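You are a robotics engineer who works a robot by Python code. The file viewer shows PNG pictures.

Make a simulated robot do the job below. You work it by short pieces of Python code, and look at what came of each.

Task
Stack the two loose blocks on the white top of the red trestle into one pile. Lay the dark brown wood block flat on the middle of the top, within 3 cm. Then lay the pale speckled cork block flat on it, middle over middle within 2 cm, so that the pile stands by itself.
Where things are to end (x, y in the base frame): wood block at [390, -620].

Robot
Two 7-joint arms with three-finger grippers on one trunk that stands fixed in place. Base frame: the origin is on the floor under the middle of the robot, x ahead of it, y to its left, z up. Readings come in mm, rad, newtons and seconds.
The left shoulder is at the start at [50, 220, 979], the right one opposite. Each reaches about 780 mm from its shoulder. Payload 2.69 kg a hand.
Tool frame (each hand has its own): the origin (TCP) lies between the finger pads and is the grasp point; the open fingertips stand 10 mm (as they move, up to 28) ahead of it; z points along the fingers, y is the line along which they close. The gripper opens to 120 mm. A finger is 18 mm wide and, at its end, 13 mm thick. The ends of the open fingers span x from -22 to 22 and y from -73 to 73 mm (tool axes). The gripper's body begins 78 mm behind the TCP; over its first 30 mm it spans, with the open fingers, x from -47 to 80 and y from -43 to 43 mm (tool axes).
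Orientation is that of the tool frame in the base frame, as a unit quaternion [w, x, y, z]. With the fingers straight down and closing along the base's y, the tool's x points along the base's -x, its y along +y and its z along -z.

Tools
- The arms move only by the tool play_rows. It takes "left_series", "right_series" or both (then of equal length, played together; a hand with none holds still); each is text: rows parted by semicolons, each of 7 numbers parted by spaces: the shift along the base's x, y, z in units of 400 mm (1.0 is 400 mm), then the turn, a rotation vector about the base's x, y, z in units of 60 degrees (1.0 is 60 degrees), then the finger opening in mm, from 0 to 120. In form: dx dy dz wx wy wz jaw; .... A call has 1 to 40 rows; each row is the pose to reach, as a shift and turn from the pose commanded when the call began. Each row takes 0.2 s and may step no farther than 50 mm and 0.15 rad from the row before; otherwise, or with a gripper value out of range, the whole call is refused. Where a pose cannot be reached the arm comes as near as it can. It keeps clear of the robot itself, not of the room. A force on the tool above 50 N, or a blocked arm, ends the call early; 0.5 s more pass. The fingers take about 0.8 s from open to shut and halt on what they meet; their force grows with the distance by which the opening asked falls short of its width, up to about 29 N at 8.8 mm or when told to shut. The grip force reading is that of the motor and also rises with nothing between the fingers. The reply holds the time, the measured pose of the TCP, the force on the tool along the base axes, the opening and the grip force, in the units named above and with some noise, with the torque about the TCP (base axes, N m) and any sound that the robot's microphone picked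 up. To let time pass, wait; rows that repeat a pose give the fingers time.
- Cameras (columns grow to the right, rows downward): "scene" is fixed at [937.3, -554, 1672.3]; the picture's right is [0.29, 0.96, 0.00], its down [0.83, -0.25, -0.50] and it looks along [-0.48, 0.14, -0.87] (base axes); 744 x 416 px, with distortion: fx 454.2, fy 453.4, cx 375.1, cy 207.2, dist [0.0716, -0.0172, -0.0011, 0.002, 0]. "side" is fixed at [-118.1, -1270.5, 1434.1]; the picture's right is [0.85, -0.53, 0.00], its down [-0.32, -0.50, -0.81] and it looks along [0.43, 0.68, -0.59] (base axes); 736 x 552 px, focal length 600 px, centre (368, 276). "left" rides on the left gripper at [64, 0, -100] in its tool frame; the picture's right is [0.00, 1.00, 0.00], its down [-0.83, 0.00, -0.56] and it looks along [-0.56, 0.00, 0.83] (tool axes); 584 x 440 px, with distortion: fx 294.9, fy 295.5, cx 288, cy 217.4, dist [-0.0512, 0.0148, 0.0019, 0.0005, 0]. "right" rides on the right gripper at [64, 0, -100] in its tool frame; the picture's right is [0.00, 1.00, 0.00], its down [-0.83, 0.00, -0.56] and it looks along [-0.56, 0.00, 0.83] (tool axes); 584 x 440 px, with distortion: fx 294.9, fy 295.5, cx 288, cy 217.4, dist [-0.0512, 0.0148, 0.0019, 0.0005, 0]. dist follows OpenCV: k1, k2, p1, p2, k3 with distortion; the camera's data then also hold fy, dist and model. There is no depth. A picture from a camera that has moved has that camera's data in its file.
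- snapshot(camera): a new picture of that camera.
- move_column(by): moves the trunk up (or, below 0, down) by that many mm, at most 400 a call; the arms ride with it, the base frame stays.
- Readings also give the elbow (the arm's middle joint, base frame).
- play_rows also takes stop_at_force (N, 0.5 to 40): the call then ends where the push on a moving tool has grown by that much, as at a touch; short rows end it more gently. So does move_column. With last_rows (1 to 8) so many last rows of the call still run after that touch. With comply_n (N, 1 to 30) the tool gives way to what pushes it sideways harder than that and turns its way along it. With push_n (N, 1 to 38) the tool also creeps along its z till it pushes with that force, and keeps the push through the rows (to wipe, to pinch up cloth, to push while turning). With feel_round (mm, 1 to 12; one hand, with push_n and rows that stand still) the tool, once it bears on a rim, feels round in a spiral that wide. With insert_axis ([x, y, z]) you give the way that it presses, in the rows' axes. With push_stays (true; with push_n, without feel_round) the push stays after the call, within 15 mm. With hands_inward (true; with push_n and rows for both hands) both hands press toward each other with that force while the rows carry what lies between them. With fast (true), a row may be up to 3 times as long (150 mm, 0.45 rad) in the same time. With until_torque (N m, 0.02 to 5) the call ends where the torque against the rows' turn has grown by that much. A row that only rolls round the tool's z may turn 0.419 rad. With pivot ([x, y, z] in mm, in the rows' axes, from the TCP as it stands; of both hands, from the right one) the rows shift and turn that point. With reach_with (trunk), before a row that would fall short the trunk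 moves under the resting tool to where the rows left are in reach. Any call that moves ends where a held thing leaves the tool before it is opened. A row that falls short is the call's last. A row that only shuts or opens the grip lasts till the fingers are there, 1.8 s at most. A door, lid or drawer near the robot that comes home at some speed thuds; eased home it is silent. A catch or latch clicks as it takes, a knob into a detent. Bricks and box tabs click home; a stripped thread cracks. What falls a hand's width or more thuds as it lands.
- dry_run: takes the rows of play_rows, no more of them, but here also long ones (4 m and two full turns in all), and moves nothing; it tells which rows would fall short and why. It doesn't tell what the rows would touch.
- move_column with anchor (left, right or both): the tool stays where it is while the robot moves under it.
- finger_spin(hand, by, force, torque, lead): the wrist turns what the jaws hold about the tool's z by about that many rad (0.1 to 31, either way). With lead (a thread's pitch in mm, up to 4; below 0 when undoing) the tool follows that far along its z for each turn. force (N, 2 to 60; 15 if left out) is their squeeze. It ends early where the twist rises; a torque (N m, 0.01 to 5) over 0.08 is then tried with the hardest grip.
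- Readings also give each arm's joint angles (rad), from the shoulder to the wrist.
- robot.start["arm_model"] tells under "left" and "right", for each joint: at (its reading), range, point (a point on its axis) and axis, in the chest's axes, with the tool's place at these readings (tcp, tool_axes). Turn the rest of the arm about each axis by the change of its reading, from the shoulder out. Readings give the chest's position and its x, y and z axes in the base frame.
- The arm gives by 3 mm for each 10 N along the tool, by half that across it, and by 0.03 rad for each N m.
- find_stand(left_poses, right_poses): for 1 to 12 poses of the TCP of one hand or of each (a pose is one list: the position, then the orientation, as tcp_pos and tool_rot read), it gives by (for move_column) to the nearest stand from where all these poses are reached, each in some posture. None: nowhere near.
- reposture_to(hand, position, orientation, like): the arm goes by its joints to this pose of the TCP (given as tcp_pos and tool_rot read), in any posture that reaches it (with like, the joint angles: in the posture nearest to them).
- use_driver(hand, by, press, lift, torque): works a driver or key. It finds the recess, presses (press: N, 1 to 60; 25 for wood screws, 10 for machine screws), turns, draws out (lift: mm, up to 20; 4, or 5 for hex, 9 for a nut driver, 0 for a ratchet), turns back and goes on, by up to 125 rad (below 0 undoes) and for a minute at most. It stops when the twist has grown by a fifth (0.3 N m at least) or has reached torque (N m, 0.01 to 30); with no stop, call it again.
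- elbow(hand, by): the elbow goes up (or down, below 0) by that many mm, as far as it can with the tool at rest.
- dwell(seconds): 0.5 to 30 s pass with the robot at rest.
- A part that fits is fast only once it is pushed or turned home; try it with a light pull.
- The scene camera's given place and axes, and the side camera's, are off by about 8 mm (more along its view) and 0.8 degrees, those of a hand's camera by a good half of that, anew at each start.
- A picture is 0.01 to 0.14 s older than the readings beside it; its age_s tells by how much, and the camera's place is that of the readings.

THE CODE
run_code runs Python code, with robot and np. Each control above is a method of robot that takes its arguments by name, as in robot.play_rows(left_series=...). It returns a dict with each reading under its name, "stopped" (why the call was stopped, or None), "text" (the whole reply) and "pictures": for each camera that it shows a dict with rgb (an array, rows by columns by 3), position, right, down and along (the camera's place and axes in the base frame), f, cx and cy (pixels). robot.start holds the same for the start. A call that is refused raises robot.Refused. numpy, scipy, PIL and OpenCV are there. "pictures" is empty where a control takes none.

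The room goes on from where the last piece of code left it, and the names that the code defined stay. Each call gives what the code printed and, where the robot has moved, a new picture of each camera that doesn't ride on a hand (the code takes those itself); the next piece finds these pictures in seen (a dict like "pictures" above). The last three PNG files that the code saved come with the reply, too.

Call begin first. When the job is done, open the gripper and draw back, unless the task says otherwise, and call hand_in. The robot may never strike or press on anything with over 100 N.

Request:
begin()

```text
The code runs in /workdir/runs/start0.
time: 0.0
left_tcp_pos: [342.6, -13.4, 1057.1]
left_tool_rot: [0.001, 0.0, 1.0, 0.0]
left_contact_force: [-0.8, 0.2, -0.1]
left_wrist_torque: [0.0, -0.01, 0.01]
left_grip_width: 119.9
left_gripper_force: 0.0
left_joint angles: [2.96, 0.101, 1.354, 1.309, -0.646, -1.733, 1.18]
left_elbow: [226.1, 221.4, 1212.4]
right_tcp_pos: [304.9, -440.3, 1067.0]
right_tool_rot: [-0.001, 0.0, 1.0, 0.0]
right_contact_force: [0.7, -0.3, 0.4]
right_wrist_torque: [-0.01, 0.01, -0.01]
right_grip_width: 119.9
right_gripper_force: 0.1
right_joint angles: [2.96, -0.19, -1.491, 1.459, 0.658, -1.766, -1.323]
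right_elbow: [223.6, -191.3, 1210.9]
trunk travel left (down, up): [-350.0, 88.0]
chest position: [32.2, -0.1, 988.1]
chest axes: [[0.9009, 0.0, -0.4339], [0.0, 1.0, 0.0], [0.4339, 0.0, 0.9009]]
at 0 s; pictures: scene, side
```

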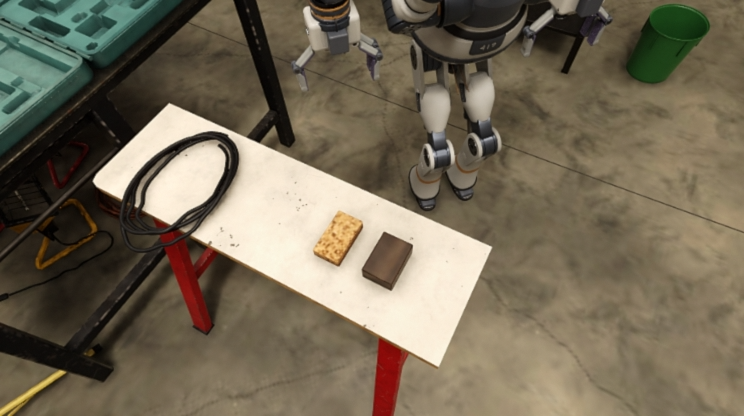

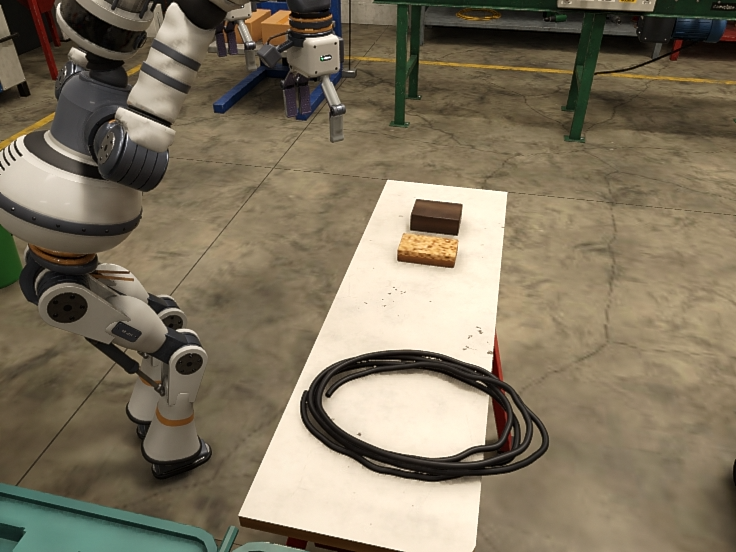

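```python
import numpy as np, cv2
from PIL import Image
S=robot.start
print(S.keys())
for k,p in S['pictures'].items():
    print(k,{a:(b if a!='rgb' else b.shape) for a,b in p.items()})
print(S['arm_model'])
def save(img,name,box=None,s=1):
    im=Image.fromarray(img)
    if box: im=im.crop(box)
    im=im.resize((int(im.width*s),int(im.height*s)),Image.BICUBIC); im.save(name)
save(S['pictures']['scene']['rgb'],'a.png',(280,180,440,310),6)
save(S['pictures']['side']['rgb'],'b.png',(360,170,520,290),6)
r=robot.snapshot(camera='right')
print(r.keys())
save(r['pictures']['right']['rgb'],'c.png',None,2)
```

```text
dict_keys(['stopped', 'text', 'time', 'left_tcp_pos', 'left_tool_rot', 'left_contact_force', 'left_wrist_torque', 'left_grip_width', 'left_gripper_force', 'left_joint angles', 'left_elbow', 'right_tcp_pos', 'right_tool_rot', 'right_contact_force', 'right_wrist_torque', 'right_grip_width', 'right_gripper_force', 'right_joint angles', 'right_elbow', 'trunk travel left (down, up)', 'chest position', 'chest axes', 'pictures', 'arm_model'])
scene {'position': array([ 937.3, -554. , 1672.3]), 'right': array([0.2883, 0.9576, 0.    ]), 'down': array([ 0.8291, -0.2496, -0.5002]), 'along': array([-0.479 ,  0.1442, -0.8659]), 'f': 454.2, 'cx': 375.1, 'cy': 207.2, 'fy': 453.4, 'dist': array([ 0.0716, -0.0172, -0.0011,  0.002 ,  0.    ]), 'model': 'radial', 'age_s': 0.113, 'rgb': (416, 744, 3)}
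right {'position': array([ 239.8, -440. , 1166.7]), 'right': array([-5.5e-03,  1.0e+00, -2.0e-04]), 'down': array([0.8303, 0.0046, 0.5573]), 'along': array([ 0.5573,  0.0029, -0.8303]), 'f': 294.9, 'cx': 288.0, 'cy': 217.4, 'fy': 295.5, 'dist': array([-0.0512,  0.0148,  0.0019,  0.0005,  0.    ]), 'model': 'radial', 'age_s': 0.107, 'rgb': (440, 584, 3)}
left {'position': array([ 278.9,  -12.5, 1157.8]), 'right': array([ 4.4e-03,  1.0e+00, -1.0e-04]), 'down': array([ 0.8306, -0.0036,  0.5569]), 'along': array([ 0.5569, -0.0026, -0.8306]), 'f': 294.9, 'cx': 288.0, 'cy': 217.4, 'fy': 295.5, 'dist': array([-0.0512,  0.0148,  0.0019,  0.0005,  0.    ]), 'model': 'radial', 'age_s': 0.109, 'rgb': (440, 584, 3)}
side {'position': array([ -118.1, -1270.5,  1434.1]), 'right': array([ 0.8451, -0.5345,  0.    ]), 'down': array([-0.3169, -0.5011, -0.8053]), 'along': array([ 0.4305,  0.6806, -0.5929]), 'f': 600.1, 'cx': 368.0, 'cy': 276.0, 'age_s': 0.118, 'rgb': (552, 736, 3)}
{'left': {'at': [2.96008, 0.10123, 1.35385, 1.30847, -0.64612, -1.73364, 1.18002], 'range': [[-1.15192, 2.96706], [-0.40143, 2.56563], [-2.56563, 2.56563], [0.03491, 2.51327], [-2.86234, 2.86234], [-2.00713, 2.00713], [-3.00197, 3.00197]], 'point': [[20.0, 154.2, 0.0], [20.0, 220.2, 0.0], [35.7, 229.0, 85.5], [78.8, 222.1, 286.6], [105.1, 153.5, 339.6], [154.1, -13.2, 396.2], [178.1, -13.2, 346.7]], 'axis': [[0.0, -1.0, 0.0], [-0.9836, 0.0, 0.1806], [-0.1796, -0.101, -0.9785], [0.9566, 0.2141, -0.1977], [-0.2682, 0.9121, -0.31], [-0.8324, -0.3814, -0.4021], [-0.435, 0.0002, 0.9004]], 'slides': [False, False, False, False, False, False, False], 'tcp': [250.0, -13.2, 197.8], 'tool_axes': [[-0.9004, -0.0005, -0.435], [-0.0003, 1.0, -0.0004], [0.435, -0.0002, -0.9004]]}, 'right': {'at': [2.96008, -0.19111, -1.49069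, 1.45892, 0.65816, -1.7654, -1.32383], 'range': [[-1.15192, 2.96706], [-0.40143, 2.56563], [-2.56563, 2.56563], [0.03491, 2.51327], [-2.86234, 2.86234], [-2.00713, 2.00713], [-3.00197, 3.00197]], 'point': [[20.0, -154.2, 0.0], [20.0, -220.2, 0.0], [35.5, -203.6, 84.4], [74.8, -192.6, 286.1], [90.8, -266.0, 336.6], [114.9, -439.9, 387.5], [138.8, -439.9, 338.0]], 'axis': [[0.0, -1.0, 0.0], [0.9836, 0.0, -0.1806], [0.1773, 0.1899, 0.9657], [0.9777, 0.0786, -0.195], [0.132, -0.9513, 0.2785], [-0.8735, -0.2445, -0.421], [0.4342, -0.0001, -0.9008]], 'slides': [False, False, False, False, False, False, False], 'tcp': [210.6, -439.9, 189.0], 'tool_axes': [[-0.9008, 0.0001, -0.4342], [0.0001, 1.0, -0.0001], [0.4342, -0.0001, -0.9008]]}}
dict_keys(['stopped', 'text', 'taken', 'pictures'])
at 0 s; pictures: a.png, b.png, c.png
```

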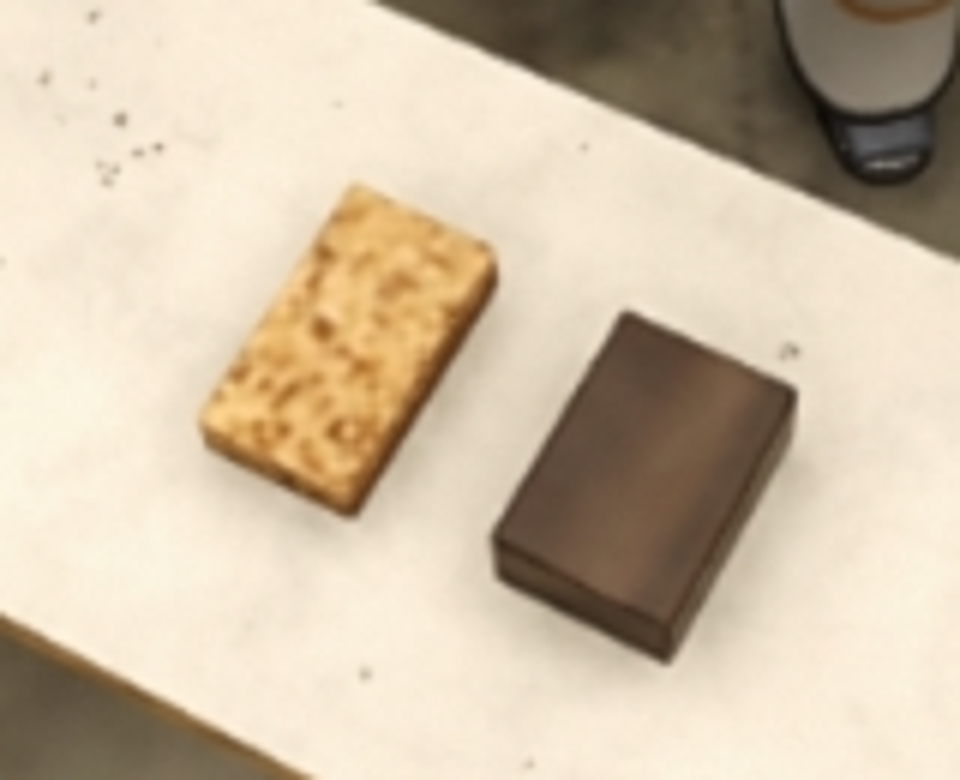

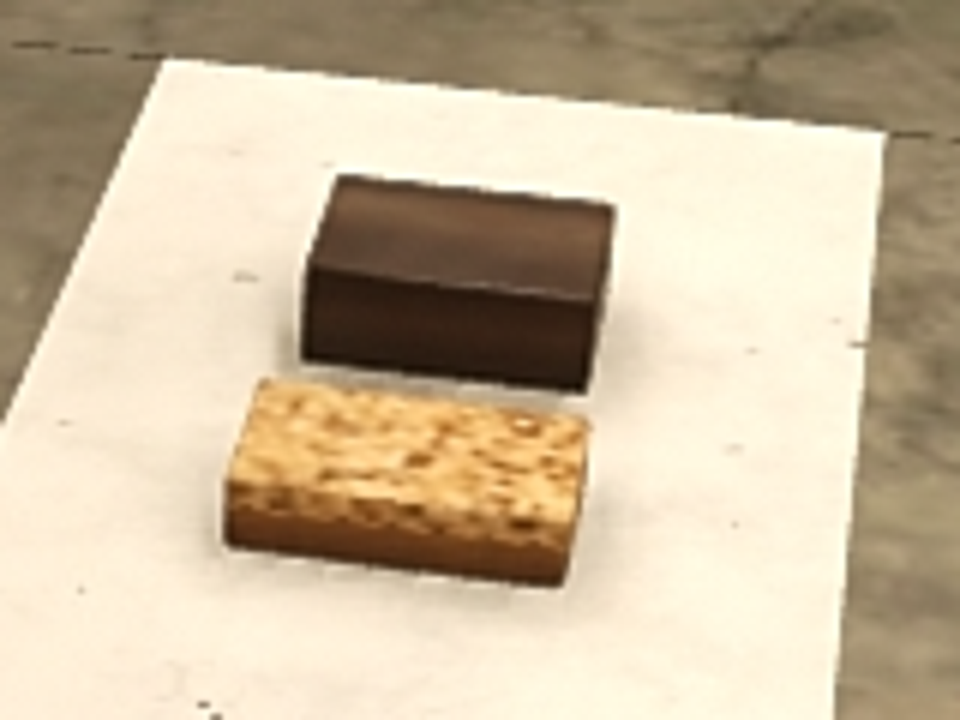

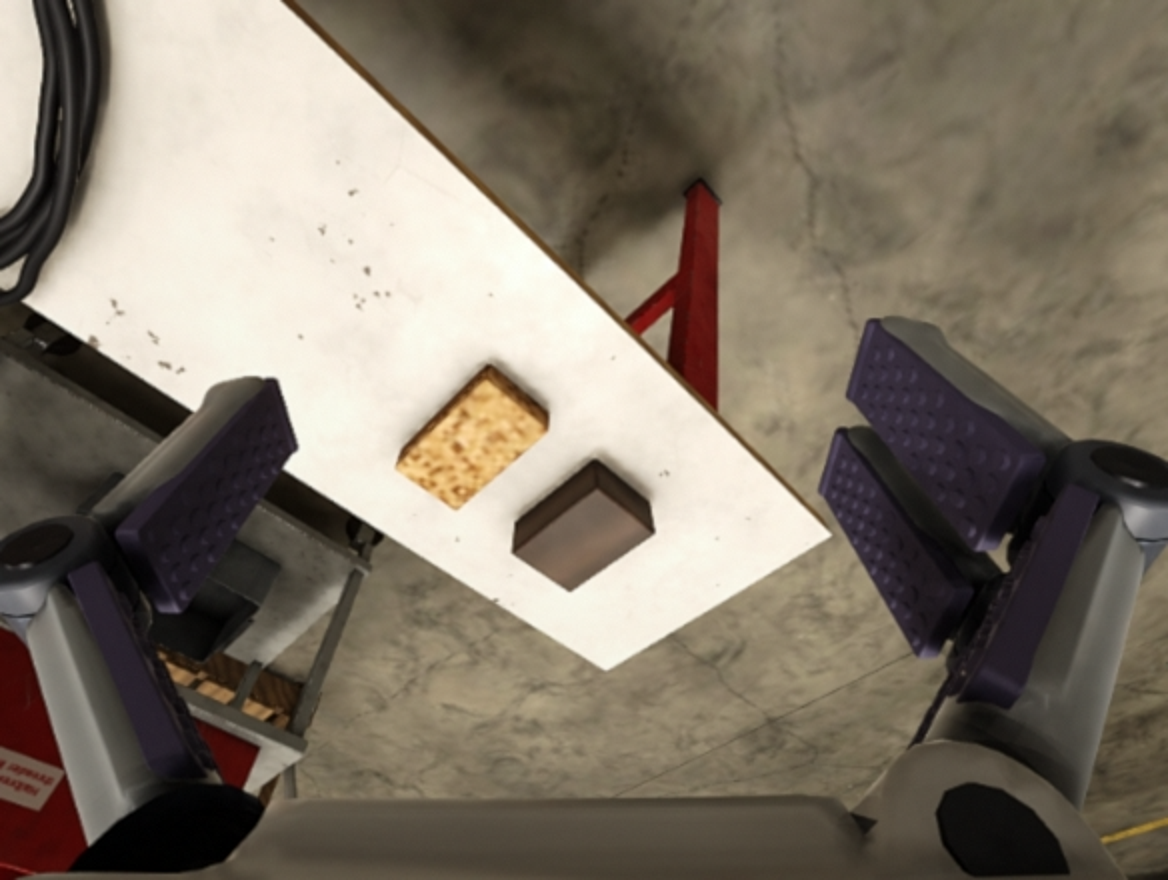

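```python
from scipy.spatial.transform import Rotation as Rot
def K(p): return np.array([[p['f'],0,p['cx']],[0,p.get('fy',p['f']),p['cy']],[0,0,1.]])
def D(p): return np.array(p.get('dist',np.zeros(5)),float)
def ray(p,uv):
    n=cv2.undistortPoints(np.array([[uv]],float),K(p),D(p))[0,0]
    d=n[0]*p['right']+n[1]*p['down']+p['along']; return np.array(p['position'],float),d/np.linalg.norm(d)
def proj(p,X):
    X=np.atleast_2d(X)-p['position']; Xc=np.c_[X@p['right'],X@p['down'],X@p['along']]
    return cv2.projectPoints(Xc,np.zeros(3),np.zeros(3),K(p),D(p))[0][:,0]
def tri(obs):
    A=np.zeros((3,3));b=np.zeros(3);rs=[ray(p,uv) for p,uv in obs]
    for o,d in rs:
        M=np.eye(3)-np.outer(d,d);A+=M;b+=M@o
    X=np.linalg.solve(A,b)
    return X,[round(float(np.linalg.norm(np.cross(X-o,d))),1) for o,d in rs]
def onz(p,uv,z):
    o,d=ray(p,uv);return o+d*(z-o[2])/d[2]
sc=S['pictures']['scene'];sd=S['pictures']['side'];rc=r['pictures']['right']
def un(pt,x0,y0,s): return (x0+(pt[0]+.5)/s-.5,y0+(pt[1]+.5)/s-.5)
W=[((627,311),(308,264),(596,484)),((797,390),(338,176),(654,532)),((668,628),(614,205),(570,591)),((493,537),(595,298),(513,551))]
C=[((355,183),(227,487),(488,376)),((495,250),(262,380),(547,424)),((350,495),(590,418),(457,510)),((198,418),(573,540),(396,466))]
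np.set_printoptions(precision=1,suppress=True)
for n,L in (('wood',W),('cork',C)):
    P=[]
    for a,b,c in L:
        X,e=tri([(sc,un(a,280,180,6)),(sd,un(b,360,170,6)),(rc,un(c,0,0,2))]);P.append(X);print(n,X,e)
    P=np.array(P);print(P.mean(0),[np.linalg.norm(P[i]-P[(i+1)%4]).round(1) for i in range(4)])
print(tri([(sc,(492,247)),(sd,(387.5,179.5)),(rc,(415.5,267.5))]))
print(tri([(sc,(438,365)),(sd,(507.5,192)),(rc,(304,335))]))
print(tri([(sc,(169,103)),(sd,(238,516))]))
```

```text
wood [ 524.2 -417.1  810.5] [7.7, 1.7, 6.3]
wood [ 571.8 -369.5  810.1] [7.6, 3.3, 5.6]
wood [ 641.2 -438.6  810.7] [7.0, 3.5, 5.4]
wood [ 593.3 -485.8  811.3] [7.4, 2.9, 5.5]
[ 582.6 -427.8  810.7] [np.float64(67.4), np.float64(97.9), np.float64(67.2), np.float64(97.3)]
cork [ 437.3 -495.5  796.1] [8.0, 2.6, 6.3]
cork [ 479.4 -453.9  797.5] [8.0, 1.6, 7.1]
cork [ 558.2 -529.   799.4] [8.6, 3.0, 7.3]
cork [ 514.2 -573.5  795.9] [9.4, 5.1, 7.2]
[ 497.3 -513.   797.3] [np.float64(59.2), np.float64(109.0), np.float64(62.7), np.float64(109.6)]
(array([ 612.3, -199. ,  771.8]), [8.6, 4.5, 4.9])
(array([ 808.5, -399. ,  774.6]), [9.2, 7.1, 4.3])
(array([ -28.8, -830.4,  758.1]), [0.2, 0.2])
at 0 s; pictures: none, as the robot has not moved
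```

```python
for uv in [(238,160),(232,185),(215,210),(195,232),(225,135)]: print('coil',onz(sc,uv,778))
def q2R(q): return Rot.from_quat([q[1],q[2],q[3],q[0]])
def R2q(R): x=R.as_quat(); return [x[3],x[0],x[1],x[2]]
R0=q2R([0,0,1,0])
def Ryaw(deg): return Rot.from_euler('z',deg,degrees=True)*R0
cmd={'p':np.array(S['right_tcp_pos'],float),'R':q2R(S['right_tool_rot']),'j':120.}
def rows(p,R=None,jaw=None,step=30,astep=0.1,hold=0,ease=True):
    p=np.array(p,float);R=cmd['R'] if R is None else R;jaw=cmd['j'] if jaw is None else jaw
    dp=p-cmd['p'];rv=(R*cmd['R'].inv()).as_rotvec()
    k=1.57 if ease else 1
    n=max(1,int(np.ceil(k*np.linalg.norm(dp)/step)),int(np.ceil(k*np.linalg.norm(rv)/astep)))
    out=[]
    for i in list(range(1,n+1))+[n]*hold:
        t=i/n
        if ease: t=(1-np.cos(np.pi*t))/2
        out.append(' '.join('%.5f'%v for v in list(dp*t/400)+list(rv*t/(np.pi/3)))+' %.1f'%jaw)
    return '; '.join(out),p,R,jaw
def show(o):
    print('stopped',o['stopped'],'t',o['time'],'pos',o['right_tcp_pos'],'rot',o['right_tool_rot'],'F',o['right_contact_force'],'T',o['right_wrist_torque'],'w',o['right_grip_width'],'gf',o['right_gripper_force'],'\n joints',o['right_joint angles'],'elbow',o['right_elbow'])
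def go(p,R=None,jaw=None,step=30,astep=0.1,hold=0,ease=True,**kw):
    global last
    s,p,R,jaw=rows(p,R,jaw,step,astep,hold,ease)
    o=robot.play_rows(right_series=s,**kw);last=o
    cmd['j']=jaw
    if o['stopped']: cmd['p']=np.array(o['right_tcp_pos'],float);cmd['R']=q2R(o['right_tool_rot']);print(o['text'])
    else: cmd['p']=p;cmd['R']=R;show(o)
    return o
s,*_=rows([560,-410,950],Ryaw(-45))
print(robot.dry_run(right_series=s)['text'])
print(robot.find_stand(right_poses=[[583,-428,790]+R2q(Ryaw(-45)),[497,-513,785]+R2q(Ryaw(-45)),[390,-620,790]+R2q(Ryaw(-45)),[390,-620,950]+R2q(Ryaw(-45))])['text'])
```

```text
coil [ 222.  -683.1  778. ]
coil [ 289.5 -706.8  778. ]
coil [ 345.8 -752.4  778. ]
coil [ 389.3 -800.3  778. ]
coil [ 136.8 -702.3  778. ]
right hand would fall short: row 13, 14, 15 (row 13: the arm is stretched; short by 8.0 mm and 0.017 rad; no clear posture reaches the last pose from here; it does with the tool turned by [0.0, -0.262, 0.0] rad about the base axes; with reach_with the robot looks for a place from which the rows are in reach)
by: None
at 0 s; pictures: scene, side
```

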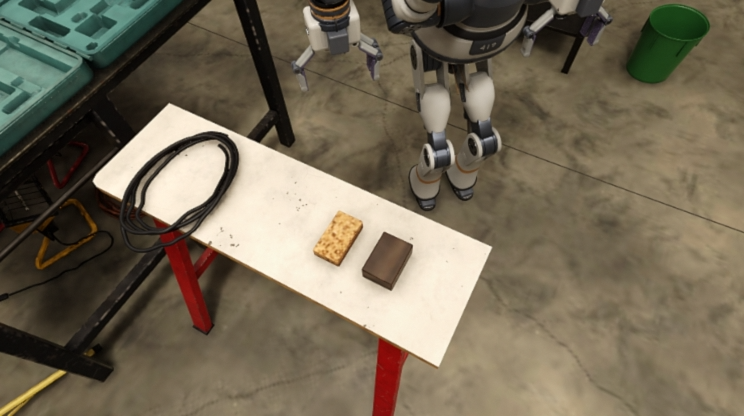

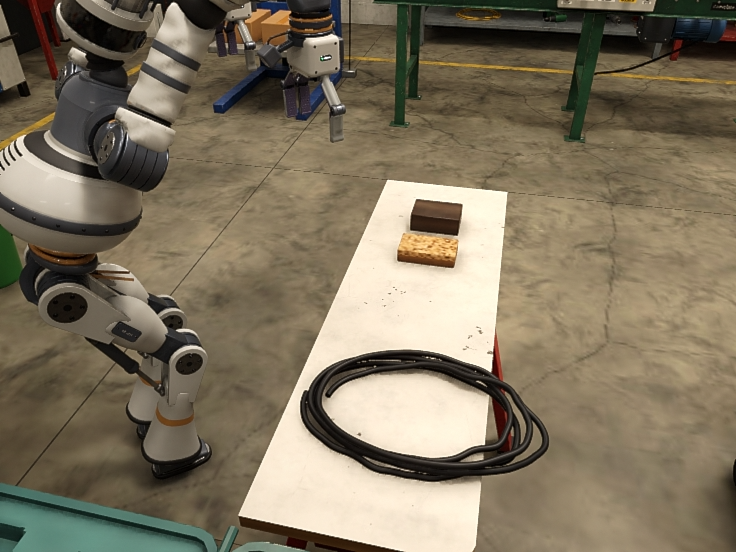

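```python
def Rt(yaw,tilt): return Rot.from_euler('z',yaw,degrees=True)*Rot.from_euler('y',-tilt,degrees=True)*R0
print(Rt(-45,20).as_matrix().round(2).tolist())
for tilt in (0,10,15,20,25):
    for name,ps in (('wood',[[583,-428,790],[583,-428,880]]),('cork',[[497,-513,785],[497,-513,880]]),('goal',[[390,-620,790],[390,-620,920]])):
        print(tilt,name,robot.find_stand(right_poses=[p+R2q(Rt(-45,tilt)) for p in ps])['text'])
```

```text
[[-0.66, 0.71, 0.24], [0.66, 0.71, -0.24], [-0.34, 0.0, -0.94]]
0 wood by: None
0 cork by: None
0 goal by: None
10 wood by: None
10 cork by: 0.0
10 goal by: 0.0
15 wood by: 0.0
15 cork by: 0.0
15 goal by: 0.0
20 wood by: 0.0
20 cork by: 0.0
20 goal by: 0.0
25 wood by: 0.0
25 cork by: 0.0
25 goal by: 0.0
at 0 s; pictures: scene, side
```

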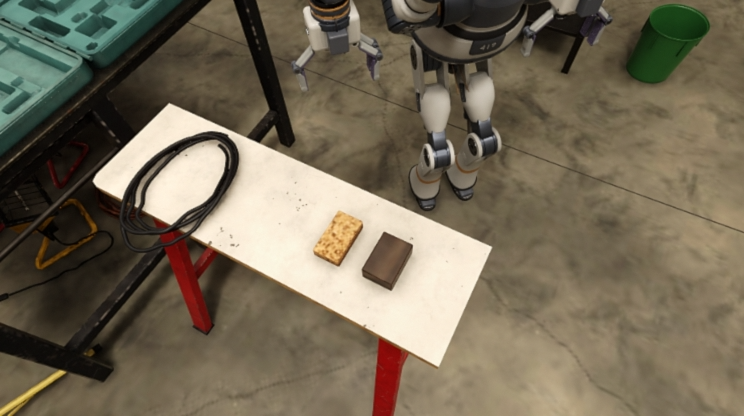

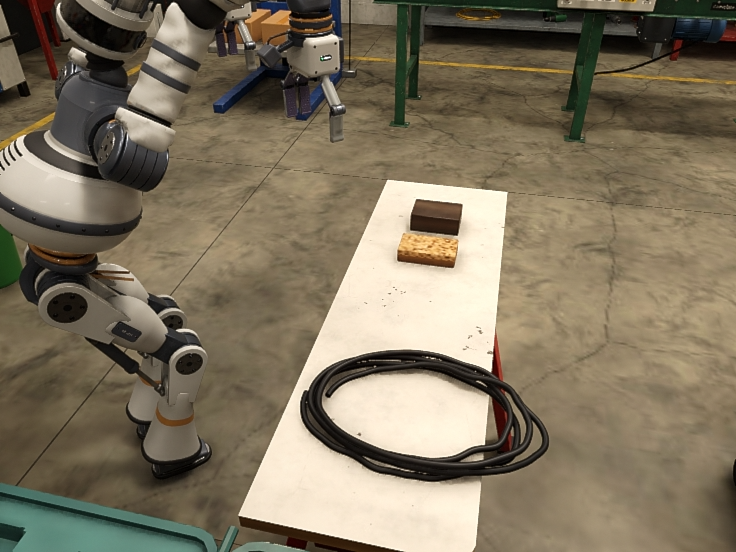

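```python
s,*_=rows([450,-400,950],Rt(-45,0))
print(robot.dry_run(right_series=s)['text'])
go([450,-400,950],Rt(-45,0),hold=2)
v1=robot.snapshot(camera='right')['pictures']['right']
save(v1['rgb'],'a.png',None,2)
```

```text
every row is in reach
stopped None t 3.1 pos [449.9, -399.6, 949.9] rot [-0.002, 0.382, 0.924, -0.001] F [-0.4, 0.3, 0.3] T [0.0, 0.0, 0.05] w 119.9 gf 0.1 
 joints [2.534, -0.243, -1.454, 1.318, 1.084, -1.709, -0.295] elbow [300.4, -177.2, 1121.5]
at 3 s; pictures: scene, side, a.png
```

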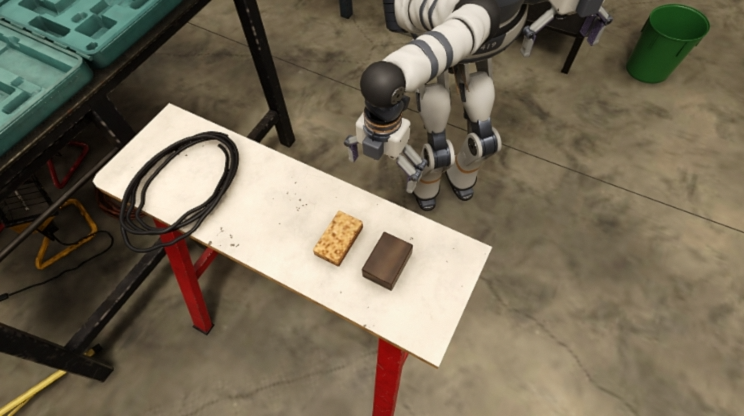

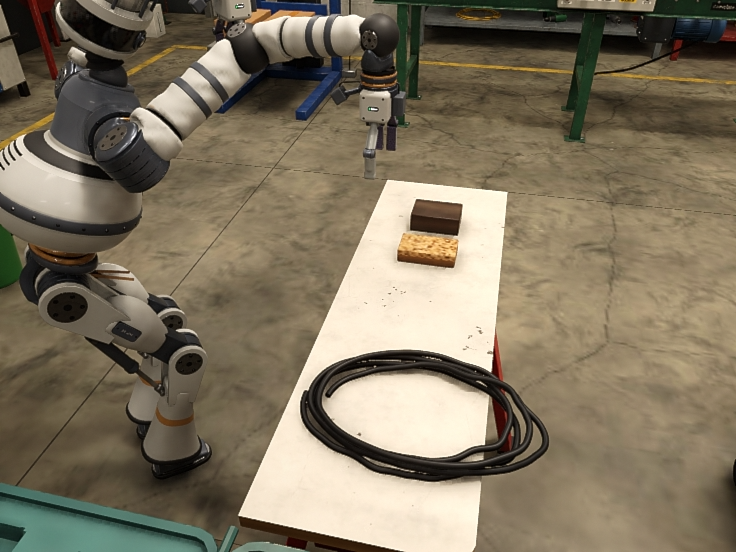

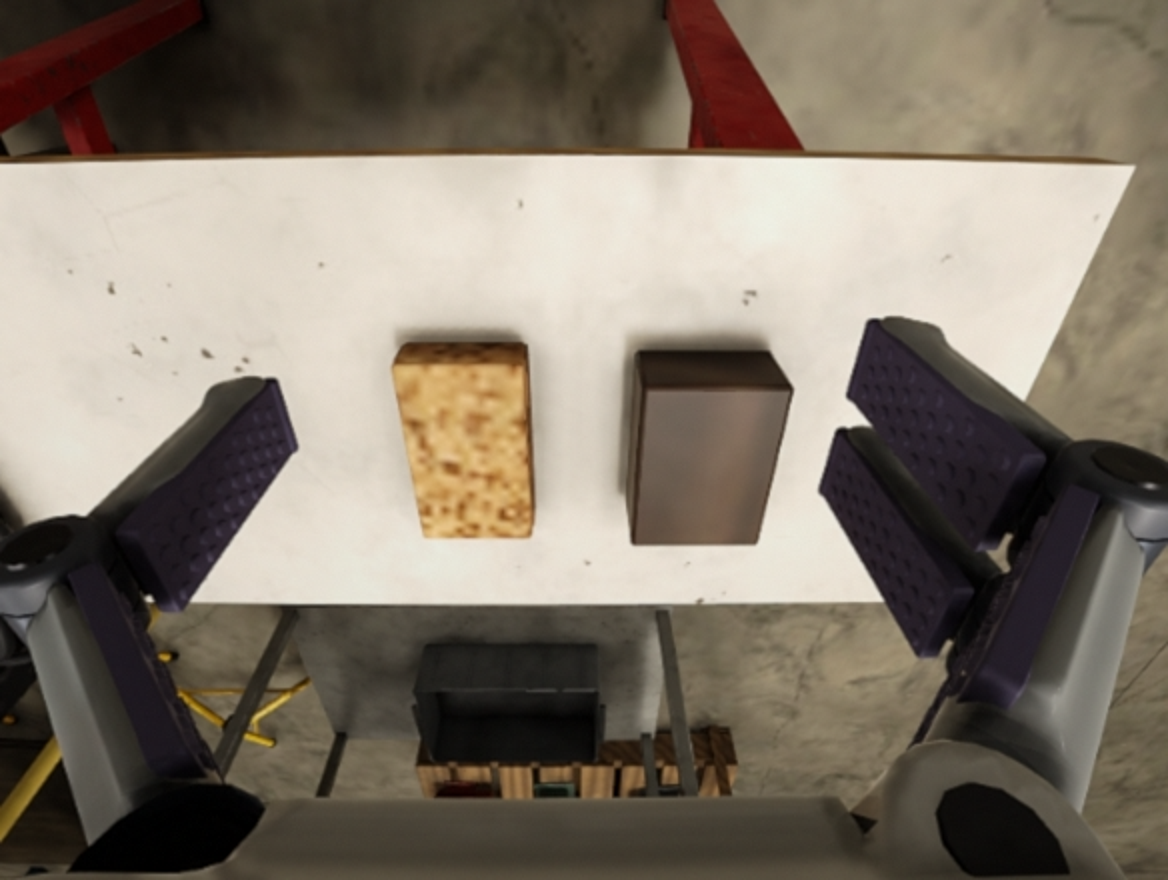

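```python
W1=[(644,388),(793,390),(757,544),(633,544)]
C1=[(392,365),(526,363),(531,536),(424,537)]
for n,L,L1 in (('wood',W,W1),('cork',C,C1)):
    P=[]
    for (a,b,c),d in zip(L,L1):
        X,e=tri([(v1,un(d,0,0,2)),(rc,un(c,0,0,2))]);P.append(X);print(n,X,e)
    P=np.array(P);print(P.mean(0),[np.linalg.norm(P[i]-P[(i+1)%4]).round(1) for i in range(4)])
s,*_=rows([560,-405,885],Rt(-45,20))
d=robot.dry_run(right_series=s)['text'];print(d)
if 'every row' in d:
    go([560,-405,885],Rt(-45,20),hold=2)
    v2=robot.snapshot(camera='right')['pictures']['right']
    save(v2['rgb'],'a.png',None,2)
```

```text
wood [ 516.4 -424.2  820.5] [0.5, 0.5]
wood [ 563.1 -377.1  822. ] [0.3, 0.3]
wood [ 630.1 -443.4  822.6] [0.5, 0.5]
wood [ 582.  -489.4  824. ] [0.2, 0.2]
[ 572.9 -433.5  822.3] [np.float64(66.4), np.float64(94.2), np.float64(66.6), np.float64(92.6)]
cork [ 431.  -500.   811.2] [1.0, 1.0]
cork [ 476.9 -461.1  799.7] [0.7, 0.7]
cork [ 547.8 -532.5  812.7] [0.9, 0.9]
cork [ 506.1 -574.6  812.5] [0.1, 0.1]
[ 490.5 -517.1  809. ] [np.float64(61.2), np.float64(101.5), np.float64(59.3), np.float64(105.8)]
every row is in reach
stopped None t 5.1 pos [559.2, -405.2, 884.0] rot [0.162, 0.379, 0.909, -0.067] F [-1.1, 0.1, 0.2] T [-0.02, -0.02, 0.0] w 119.9 gf 0.1 
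 joints [2.349, -0.321, -1.415, 1.255, 1.306, -1.276, -0.134] elbow [321.1, -153.5, 1067.2]
at 5 s; pictures: scene, side, a.png
```

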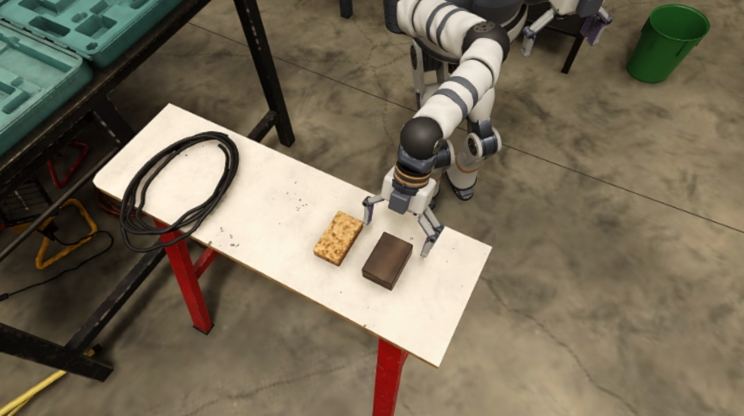

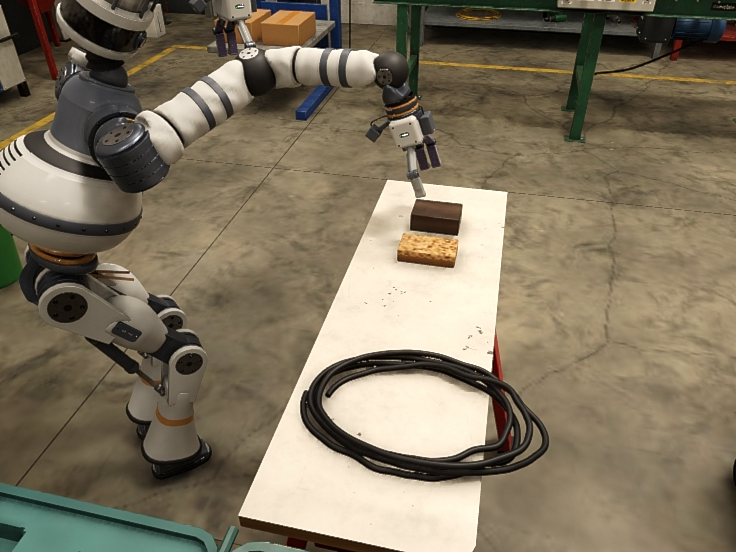

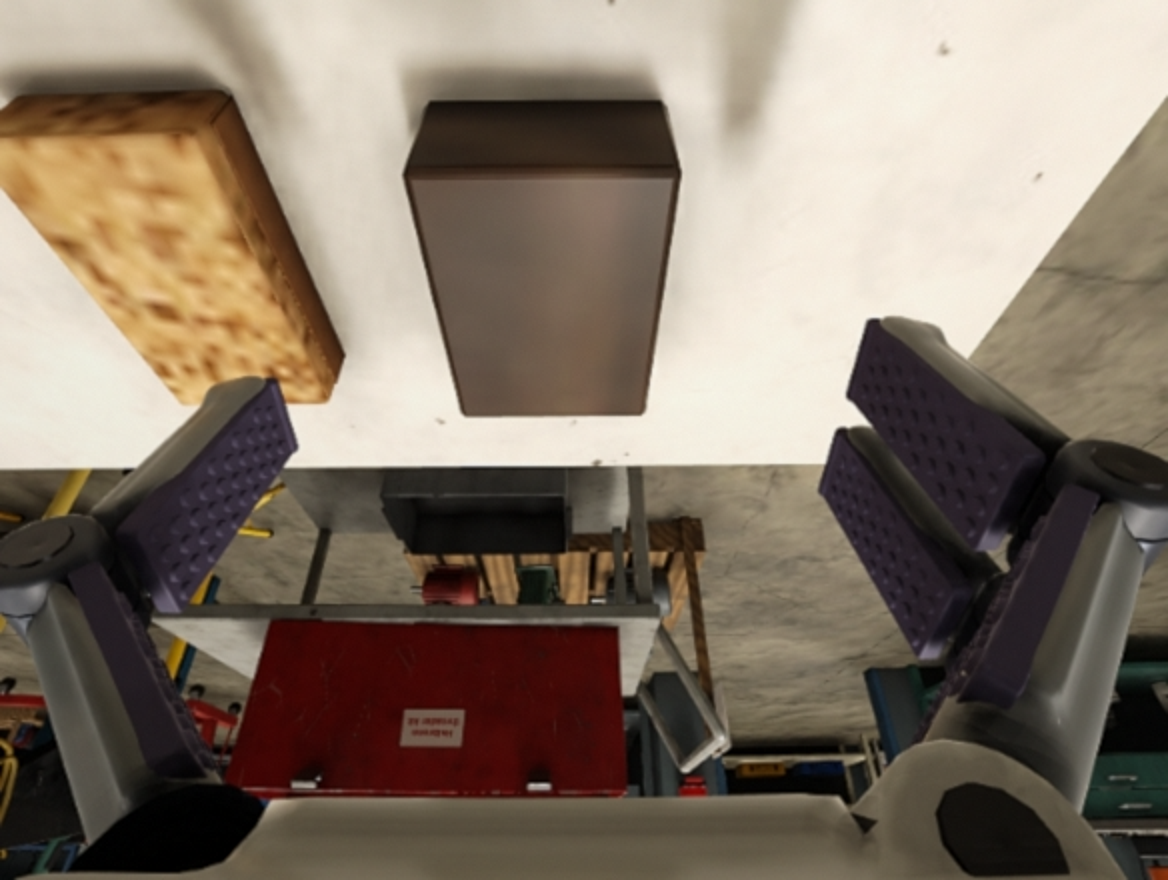

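```python
from scipy.optimize import least_squares
def adj(p,x):
    M=np.c_[p['right'],p['down'],p['along']]
    M2=M@Rot.from_rotvec(np.radians(x[3:6])).as_matrix()
    q=dict(p);q['position']=p['position']+M@x[:3];q['right'],q['down'],q['along']=M2.T;return q
def corners(b,zt):
    cx,cy,yaw,L,Wd,H=b;a=np.radians(yaw)
    u=np.array([np.cos(a),np.sin(a),0]);v=np.array([-np.sin(a),np.cos(a),0])
    c=np.array([cx,cy,zt+H])
    T=[c-u*L/2-v*Wd/2,c-u*L/2+v*Wd/2,c+u*L/2+v*Wd/2,c+u*L/2-v*Wd/2]
    return np.array(T+[t-[0,0,H] for t in T])
obs=[]
for bi,L,L1 in ((0,W,W1),(1,C,C1)):
    for i,((a,b,c),d) in enumerate(zip(L,L1)):
        obs+=[(0,sc,bi,i,un(a,280,180,6)),(1,sd,bi,i,un(b,360,170,6)),(2,rc,bi,i,un(c,0,0,2)),(2,v1,bi,i,un(d,0,0,2))]
for i,uv in ((0,(404,174)),(1,(681,173)),(2,(645,415)),(3,(463,416)),(4,(428,101)),(5,(663,100))): obs.append((2,v2,0,i,un(uv,0,0,2)))
for i,uv in ((1,(211,129)),(2,(329,402)),(3,(184,404)),(4,(15,97)),(5,(231,91)),(6,(345,356))): obs.append((2,v2,1,i,un(uv,0,0,2)))
for bi,i,uv in ((0,4,(637,351)),(0,5,(770,351)),(1,4,(404,343)),(1,5,(527,343))): obs.append((2,v1,bi,i,un(uv,0,0,2)))
for bi,i,uv in ((0,4,(302,360)),(0,7,(586,393)),(1,4,(226,546)),(1,7,(565,586))): obs.append((1,sd,bi,i,un(uv,360,170,6)))
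for bi,i,uv in ((0,7,(497,580)),(0,6,(668,664)),(1,6,(353,519)),(1,7,(207,444))): obs.append((0,sc,bi,i,un(uv,280,180,6)))
# marks on the top
marks=[[(0,sc,(492,247)),(1,sd,(387.5,179.5)),(2,rc,(415.5,267.5)),(2,v1,un((1135,165),0,0,2))],
       [(0,sc,(438,365)),(1,sd,(507.5,192)),(2,rc,(304,335))],
       [(0,sc,(169,103)),(1,sd,(238,516))],
       [(0,sc,un((365,674),280,180,6)),(2,rc,un((457,539),0,0,2)),(2,v1,un((587,563),0,0,2)),(2,v2,un((441,421),0,0,2))],
       [(2,rc,un((717,538),0,0,2)),(2,v1,un((946,258),0,0,2)),(2,v2,un((943,48),0,0,2))],
       [(0,sc,un((121,119),280,180,6)),(2,rc,un((367,270),0,0,2)),(2,v1,un((207,353),0,0,2))]]
def res(x):
    cams=x[:18].reshape(3,6);zt=x[18];B=x[19:31].reshape(2,6);Mk=x[31:].reshape(-1,2);out=[]
    cs=[corners(b,zt) for b in B]
    for ci,p,bi,i,uv in obs: out+=list((proj(adj(p,cams[ci]),cs[bi][i])[0]-uv)/0.8)
    for m,L in zip(Mk,marks):
        for ci,p,uv in L: out+=list((proj(adj(p,cams[ci]),np.r_[m,zt])[0]-uv)/0.8)
    for ci,(a,b) in enumerate(((6,.5),(6,.5),(3,.3))): out+=list(cams[ci,:3]/a)+list(cams[ci,3:]/b)
    return np.array(out)
x0=np.r_[np.zeros(18),775,578,-430,-45,96,67,40,494,-515,-45,106,60,27,np.concatenate([onz(L[0][1],L[0][2],775)[:2] for L in marks])]
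f=least_squares(res,x0,loss='soft_l1');x=f.x
cov=np.linalg.inv(f.jac.T@f.jac);sdv=np.sqrt(np.diag(cov))
print(x[:18].reshape(3,6));print('zt',x[18],sdv[18]);print(x[19:31].reshape(2,6));print(sdv[19:31].reshape(2,6));print(x[31:].reshape(-1,2));print(np.abs(f.fun).max(),np.sqrt((f.fun**2).mean()))
print('top centre',(x[33:35]+x[35:37])/2)
cams=x[:18].reshape(3,6);zt=x[18];B=x[19:31].reshape(2,6)
```

```text
[[-0.4 -2.  -6.7  0.3 -0.8  0.3]
 [ 1.5  2.1  0.7  0.3 -0.3 -0.2]
 [-2.7 -2.5 -3.3  0.1  0.6  0.5]]
zt 781.9904020617877 2.6236852855648274
[[ 573.5 -432.   -44.9   97.1   67.8   37.5]
 [ 489.4 -517.2  -45.   108.2   61.8   23.7]]
[[1.4 1.2 0.3 0.8 0.6 0.6]
 [1.  1.  0.3 0.8 0.6 0.7]]
[[ 602.1 -205.7]
 [ 798.5 -402.7]
 [ -31.5 -843.2]
 [ 604.8 -543.1]
 [ 604.6 -309.9]
 [ 360.7 -576.8]]
40.92813120627554 3.4902173699411647
top centre [ 383.5 -622.9]
at 5 s; pictures: none, as the robot has not moved
```

```python
rr=f.fun[:-18].reshape(-1,2);names=[(o[0],o[2],o[3]) for o in obs]+[('m',k,o[0]) for k,L in enumerate(marks) for o in L]
for n,e in zip(names,rr):
    if np.abs(e).max()>2: print(n,e)
marks=[m for k,m in enumerate(marks) if k!=4]
x0=np.r_[x[:31],np.concatenate([onz(L[0][1],L[0][2],780)[:2] for L in marks])]
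f=least_squares(res,x0,loss='soft_l1');x=f.x
cov=np.linalg.inv(f.jac.T@f.jac);sdv=np.sqrt(np.diag(cov))
print(x[:18].reshape(3,6));print('zt',x[18],sdv[18]);print(x[19:31].reshape(2,6));print(sdv[19:31].reshape(2,6));print(x[31:].reshape(-1,2));print(np.abs(f.fun).max(),np.sqrt((f.fun**2).mean()))
cams=x[:18].reshape(3,6);zt=x[18];B=x[19:31].reshape(2,6)
```

```text
(2, 1, 1) [1.5 3.2]
(1, 1, 3) [-0.3 -2.3]
(2, 1, 1) [-7.9  1.7]
(2, 1, 2) [ 2.1 -1.4]
('m', 4, 2) [-14.5  40.9]
[[-0.1 -2.  -6.1  0.3 -0.8  0.2]
 [ 2.1  2.2  0.9  0.3 -0.3 -0.3]
 [-3.  -3.6 -3.2  0.   0.6  0.4]]
zt 781.4726937425771 2.6992608654712527
[[ 572.9 -431.5  -44.7   97.    67.7   37.5]
 [ 489.1 -516.9  -44.9  108.2   61.7   23.6]]
[[1.4 1.3 0.3 0.8 0.5 0.6]
 [1.  1.1 0.3 0.8 0.6 0.7]]
[[ 601.1 -205.2]
 [ 798.  -401.9]
 [ -31.4 -843.6]
 [ 604.5 -542.7]
 [ 360.5 -576.8]]
7.932004439394298 0.985370471075187
at 5 s; pictures: none, as the robot has not moved
```

```python
go(cmd['p'],jaw=64,hold=5)
v3=robot.snapshot(camera='right')['pictures']['right']
save(v3['rgb'],'a.png',None,2)
go(cmd['p'],jaw=95,hold=5)
v4=robot.snapshot(camera='right')['pictures']['right']
save(v4['rgb'],'b.png',None,2)
```

```text
stopped None t 7.1 pos [559.3, -405.2, 884.1] rot [0.163, 0.379, 0.908, -0.066] F [-0.6, -0.6, -0.6] T [0.0, 0.0, 0.0] w 63.9 gf 0.1 
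 joints [2.351, -0.323, -1.415, 1.255, 1.306, -1.276, -0.134] elbow [321.1, -153.5, 1067.2]
stopped None t 9.1 pos [559.3, -405.2, 884.1] rot [0.163, 0.379, 0.908, -0.066] F [0.4, 0.3, 0.3] T [-0.02, 0.01, 0.0] w 94.7 gf 0.1 
 joints [2.351, -0.323, -1.415, 1.255, 1.306, -1.276, -0.134] elbow [321.1, -153.5, 1067.2]
at 9 s; pictures: scene, side, a.png, b.png
```

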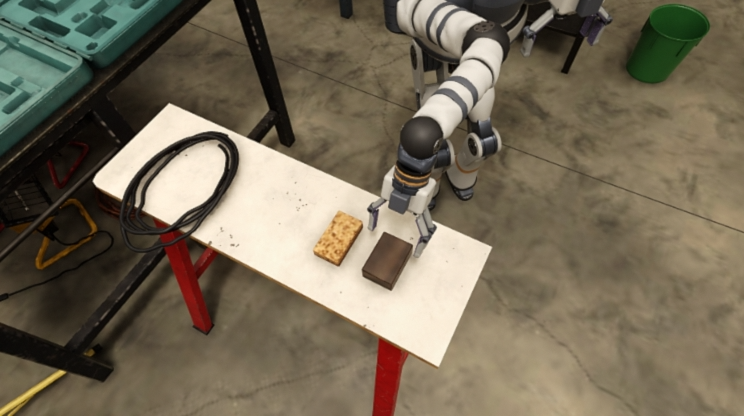

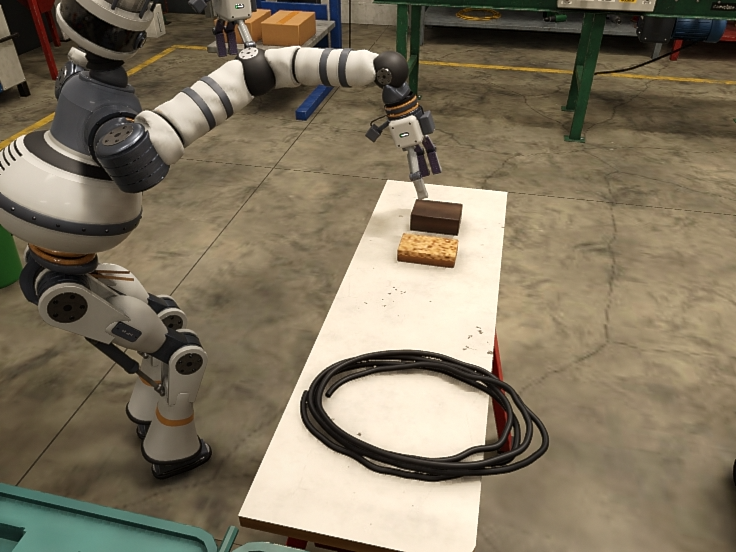

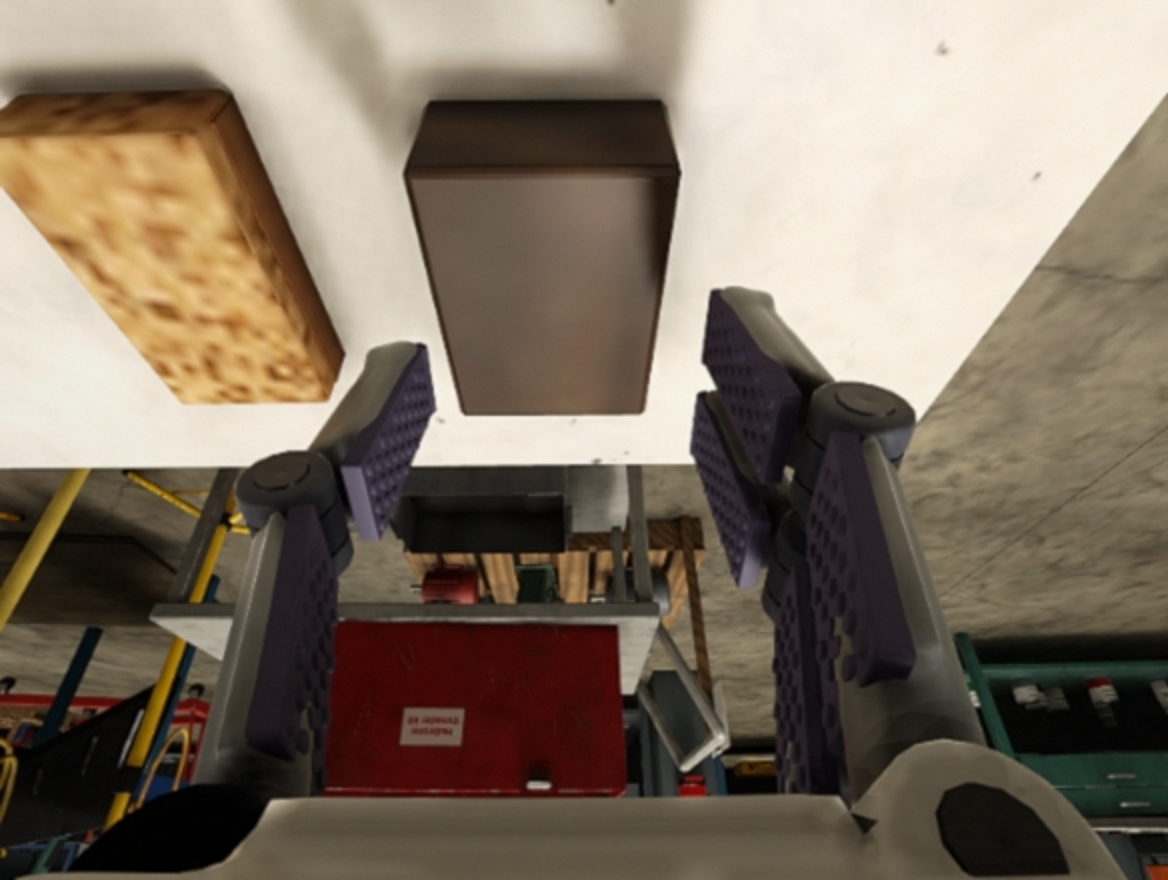

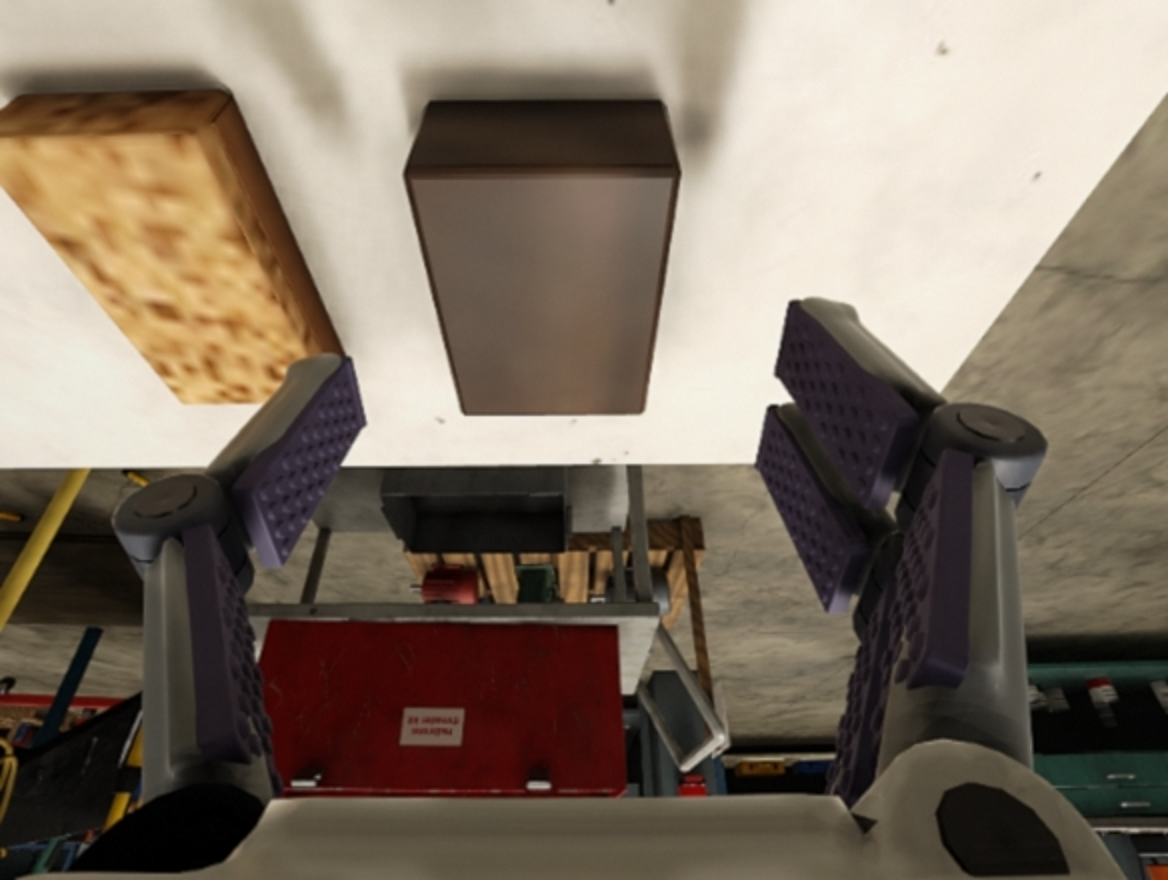

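```python
tc=dict(v3);tc.update(position=np.array([64,0,-100.]),right=np.array([0,1.,0]),down=np.array([-.8305,0,-.557]),along=np.array([-.557,0,.8305]))
for cam in (tc,adj(tc,cams[2])):
  for w,pts in ((120,[((276,379),9),((297,448),-9),((869,320),22),((820,490),-22)]),(95,[((352,359),9),((366,423),-9),((790,301),22),((755,466),-22)]),(64,[((427,346),9),((436,409),-9),((711,291),22),((691,449),-22)])):
    out=[]
    for uv,xx in pts:
        o,d=ray(cam,un(uv,0,0,2));out.append(o+d*(xx-o[0])/d[0])
    print(w,np.array(out).round(1).tolist())
for t in (14,16,18):
    s,*_=rows([569,-427.5,812],Rt(-45,t));print(t,robot.dry_run(right_series=s)['text'])
```

```text
120 [[9.0, -59.7, 2.1], [-9.0, -60.9, 4.0], [22.0, 53.8, 0.8], [-22.0, 56.4, 5.6]]
95 [[9.0, -47.1, 10.8], [-9.0, -48.6, 14.0], [22.0, 41.9, 9.9], [-22.0, 43.5, 14.9]]
64 [[9.0, -32.5, 16.9], [-9.0, -33.6, 20.1], [22.0, 27.3, 15.2], [-22.0, 29.0, 22.0]]
120 [[9.0, -66.4, 11.1], [-9.0, -66.4, 10.9], [22.0, 58.5, 11.0], [-22.0, 58.1, 10.2]]
95 [[9.0, -52.7, 20.4], [-9.0, -53.3, 21.5], [22.0, 45.3, 21.4], [-22.0, 44.6, 20.1]]
64 [[9.0, -36.8, 26.8], [-9.0, -37.1, 27.8], [22.0, 29.1, 27.4], [-22.0, 29.3, 27.9]]
14 every row is in reach
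16 every row is in reach
18 every row is in reach
at 9 s; pictures: scene, side
```

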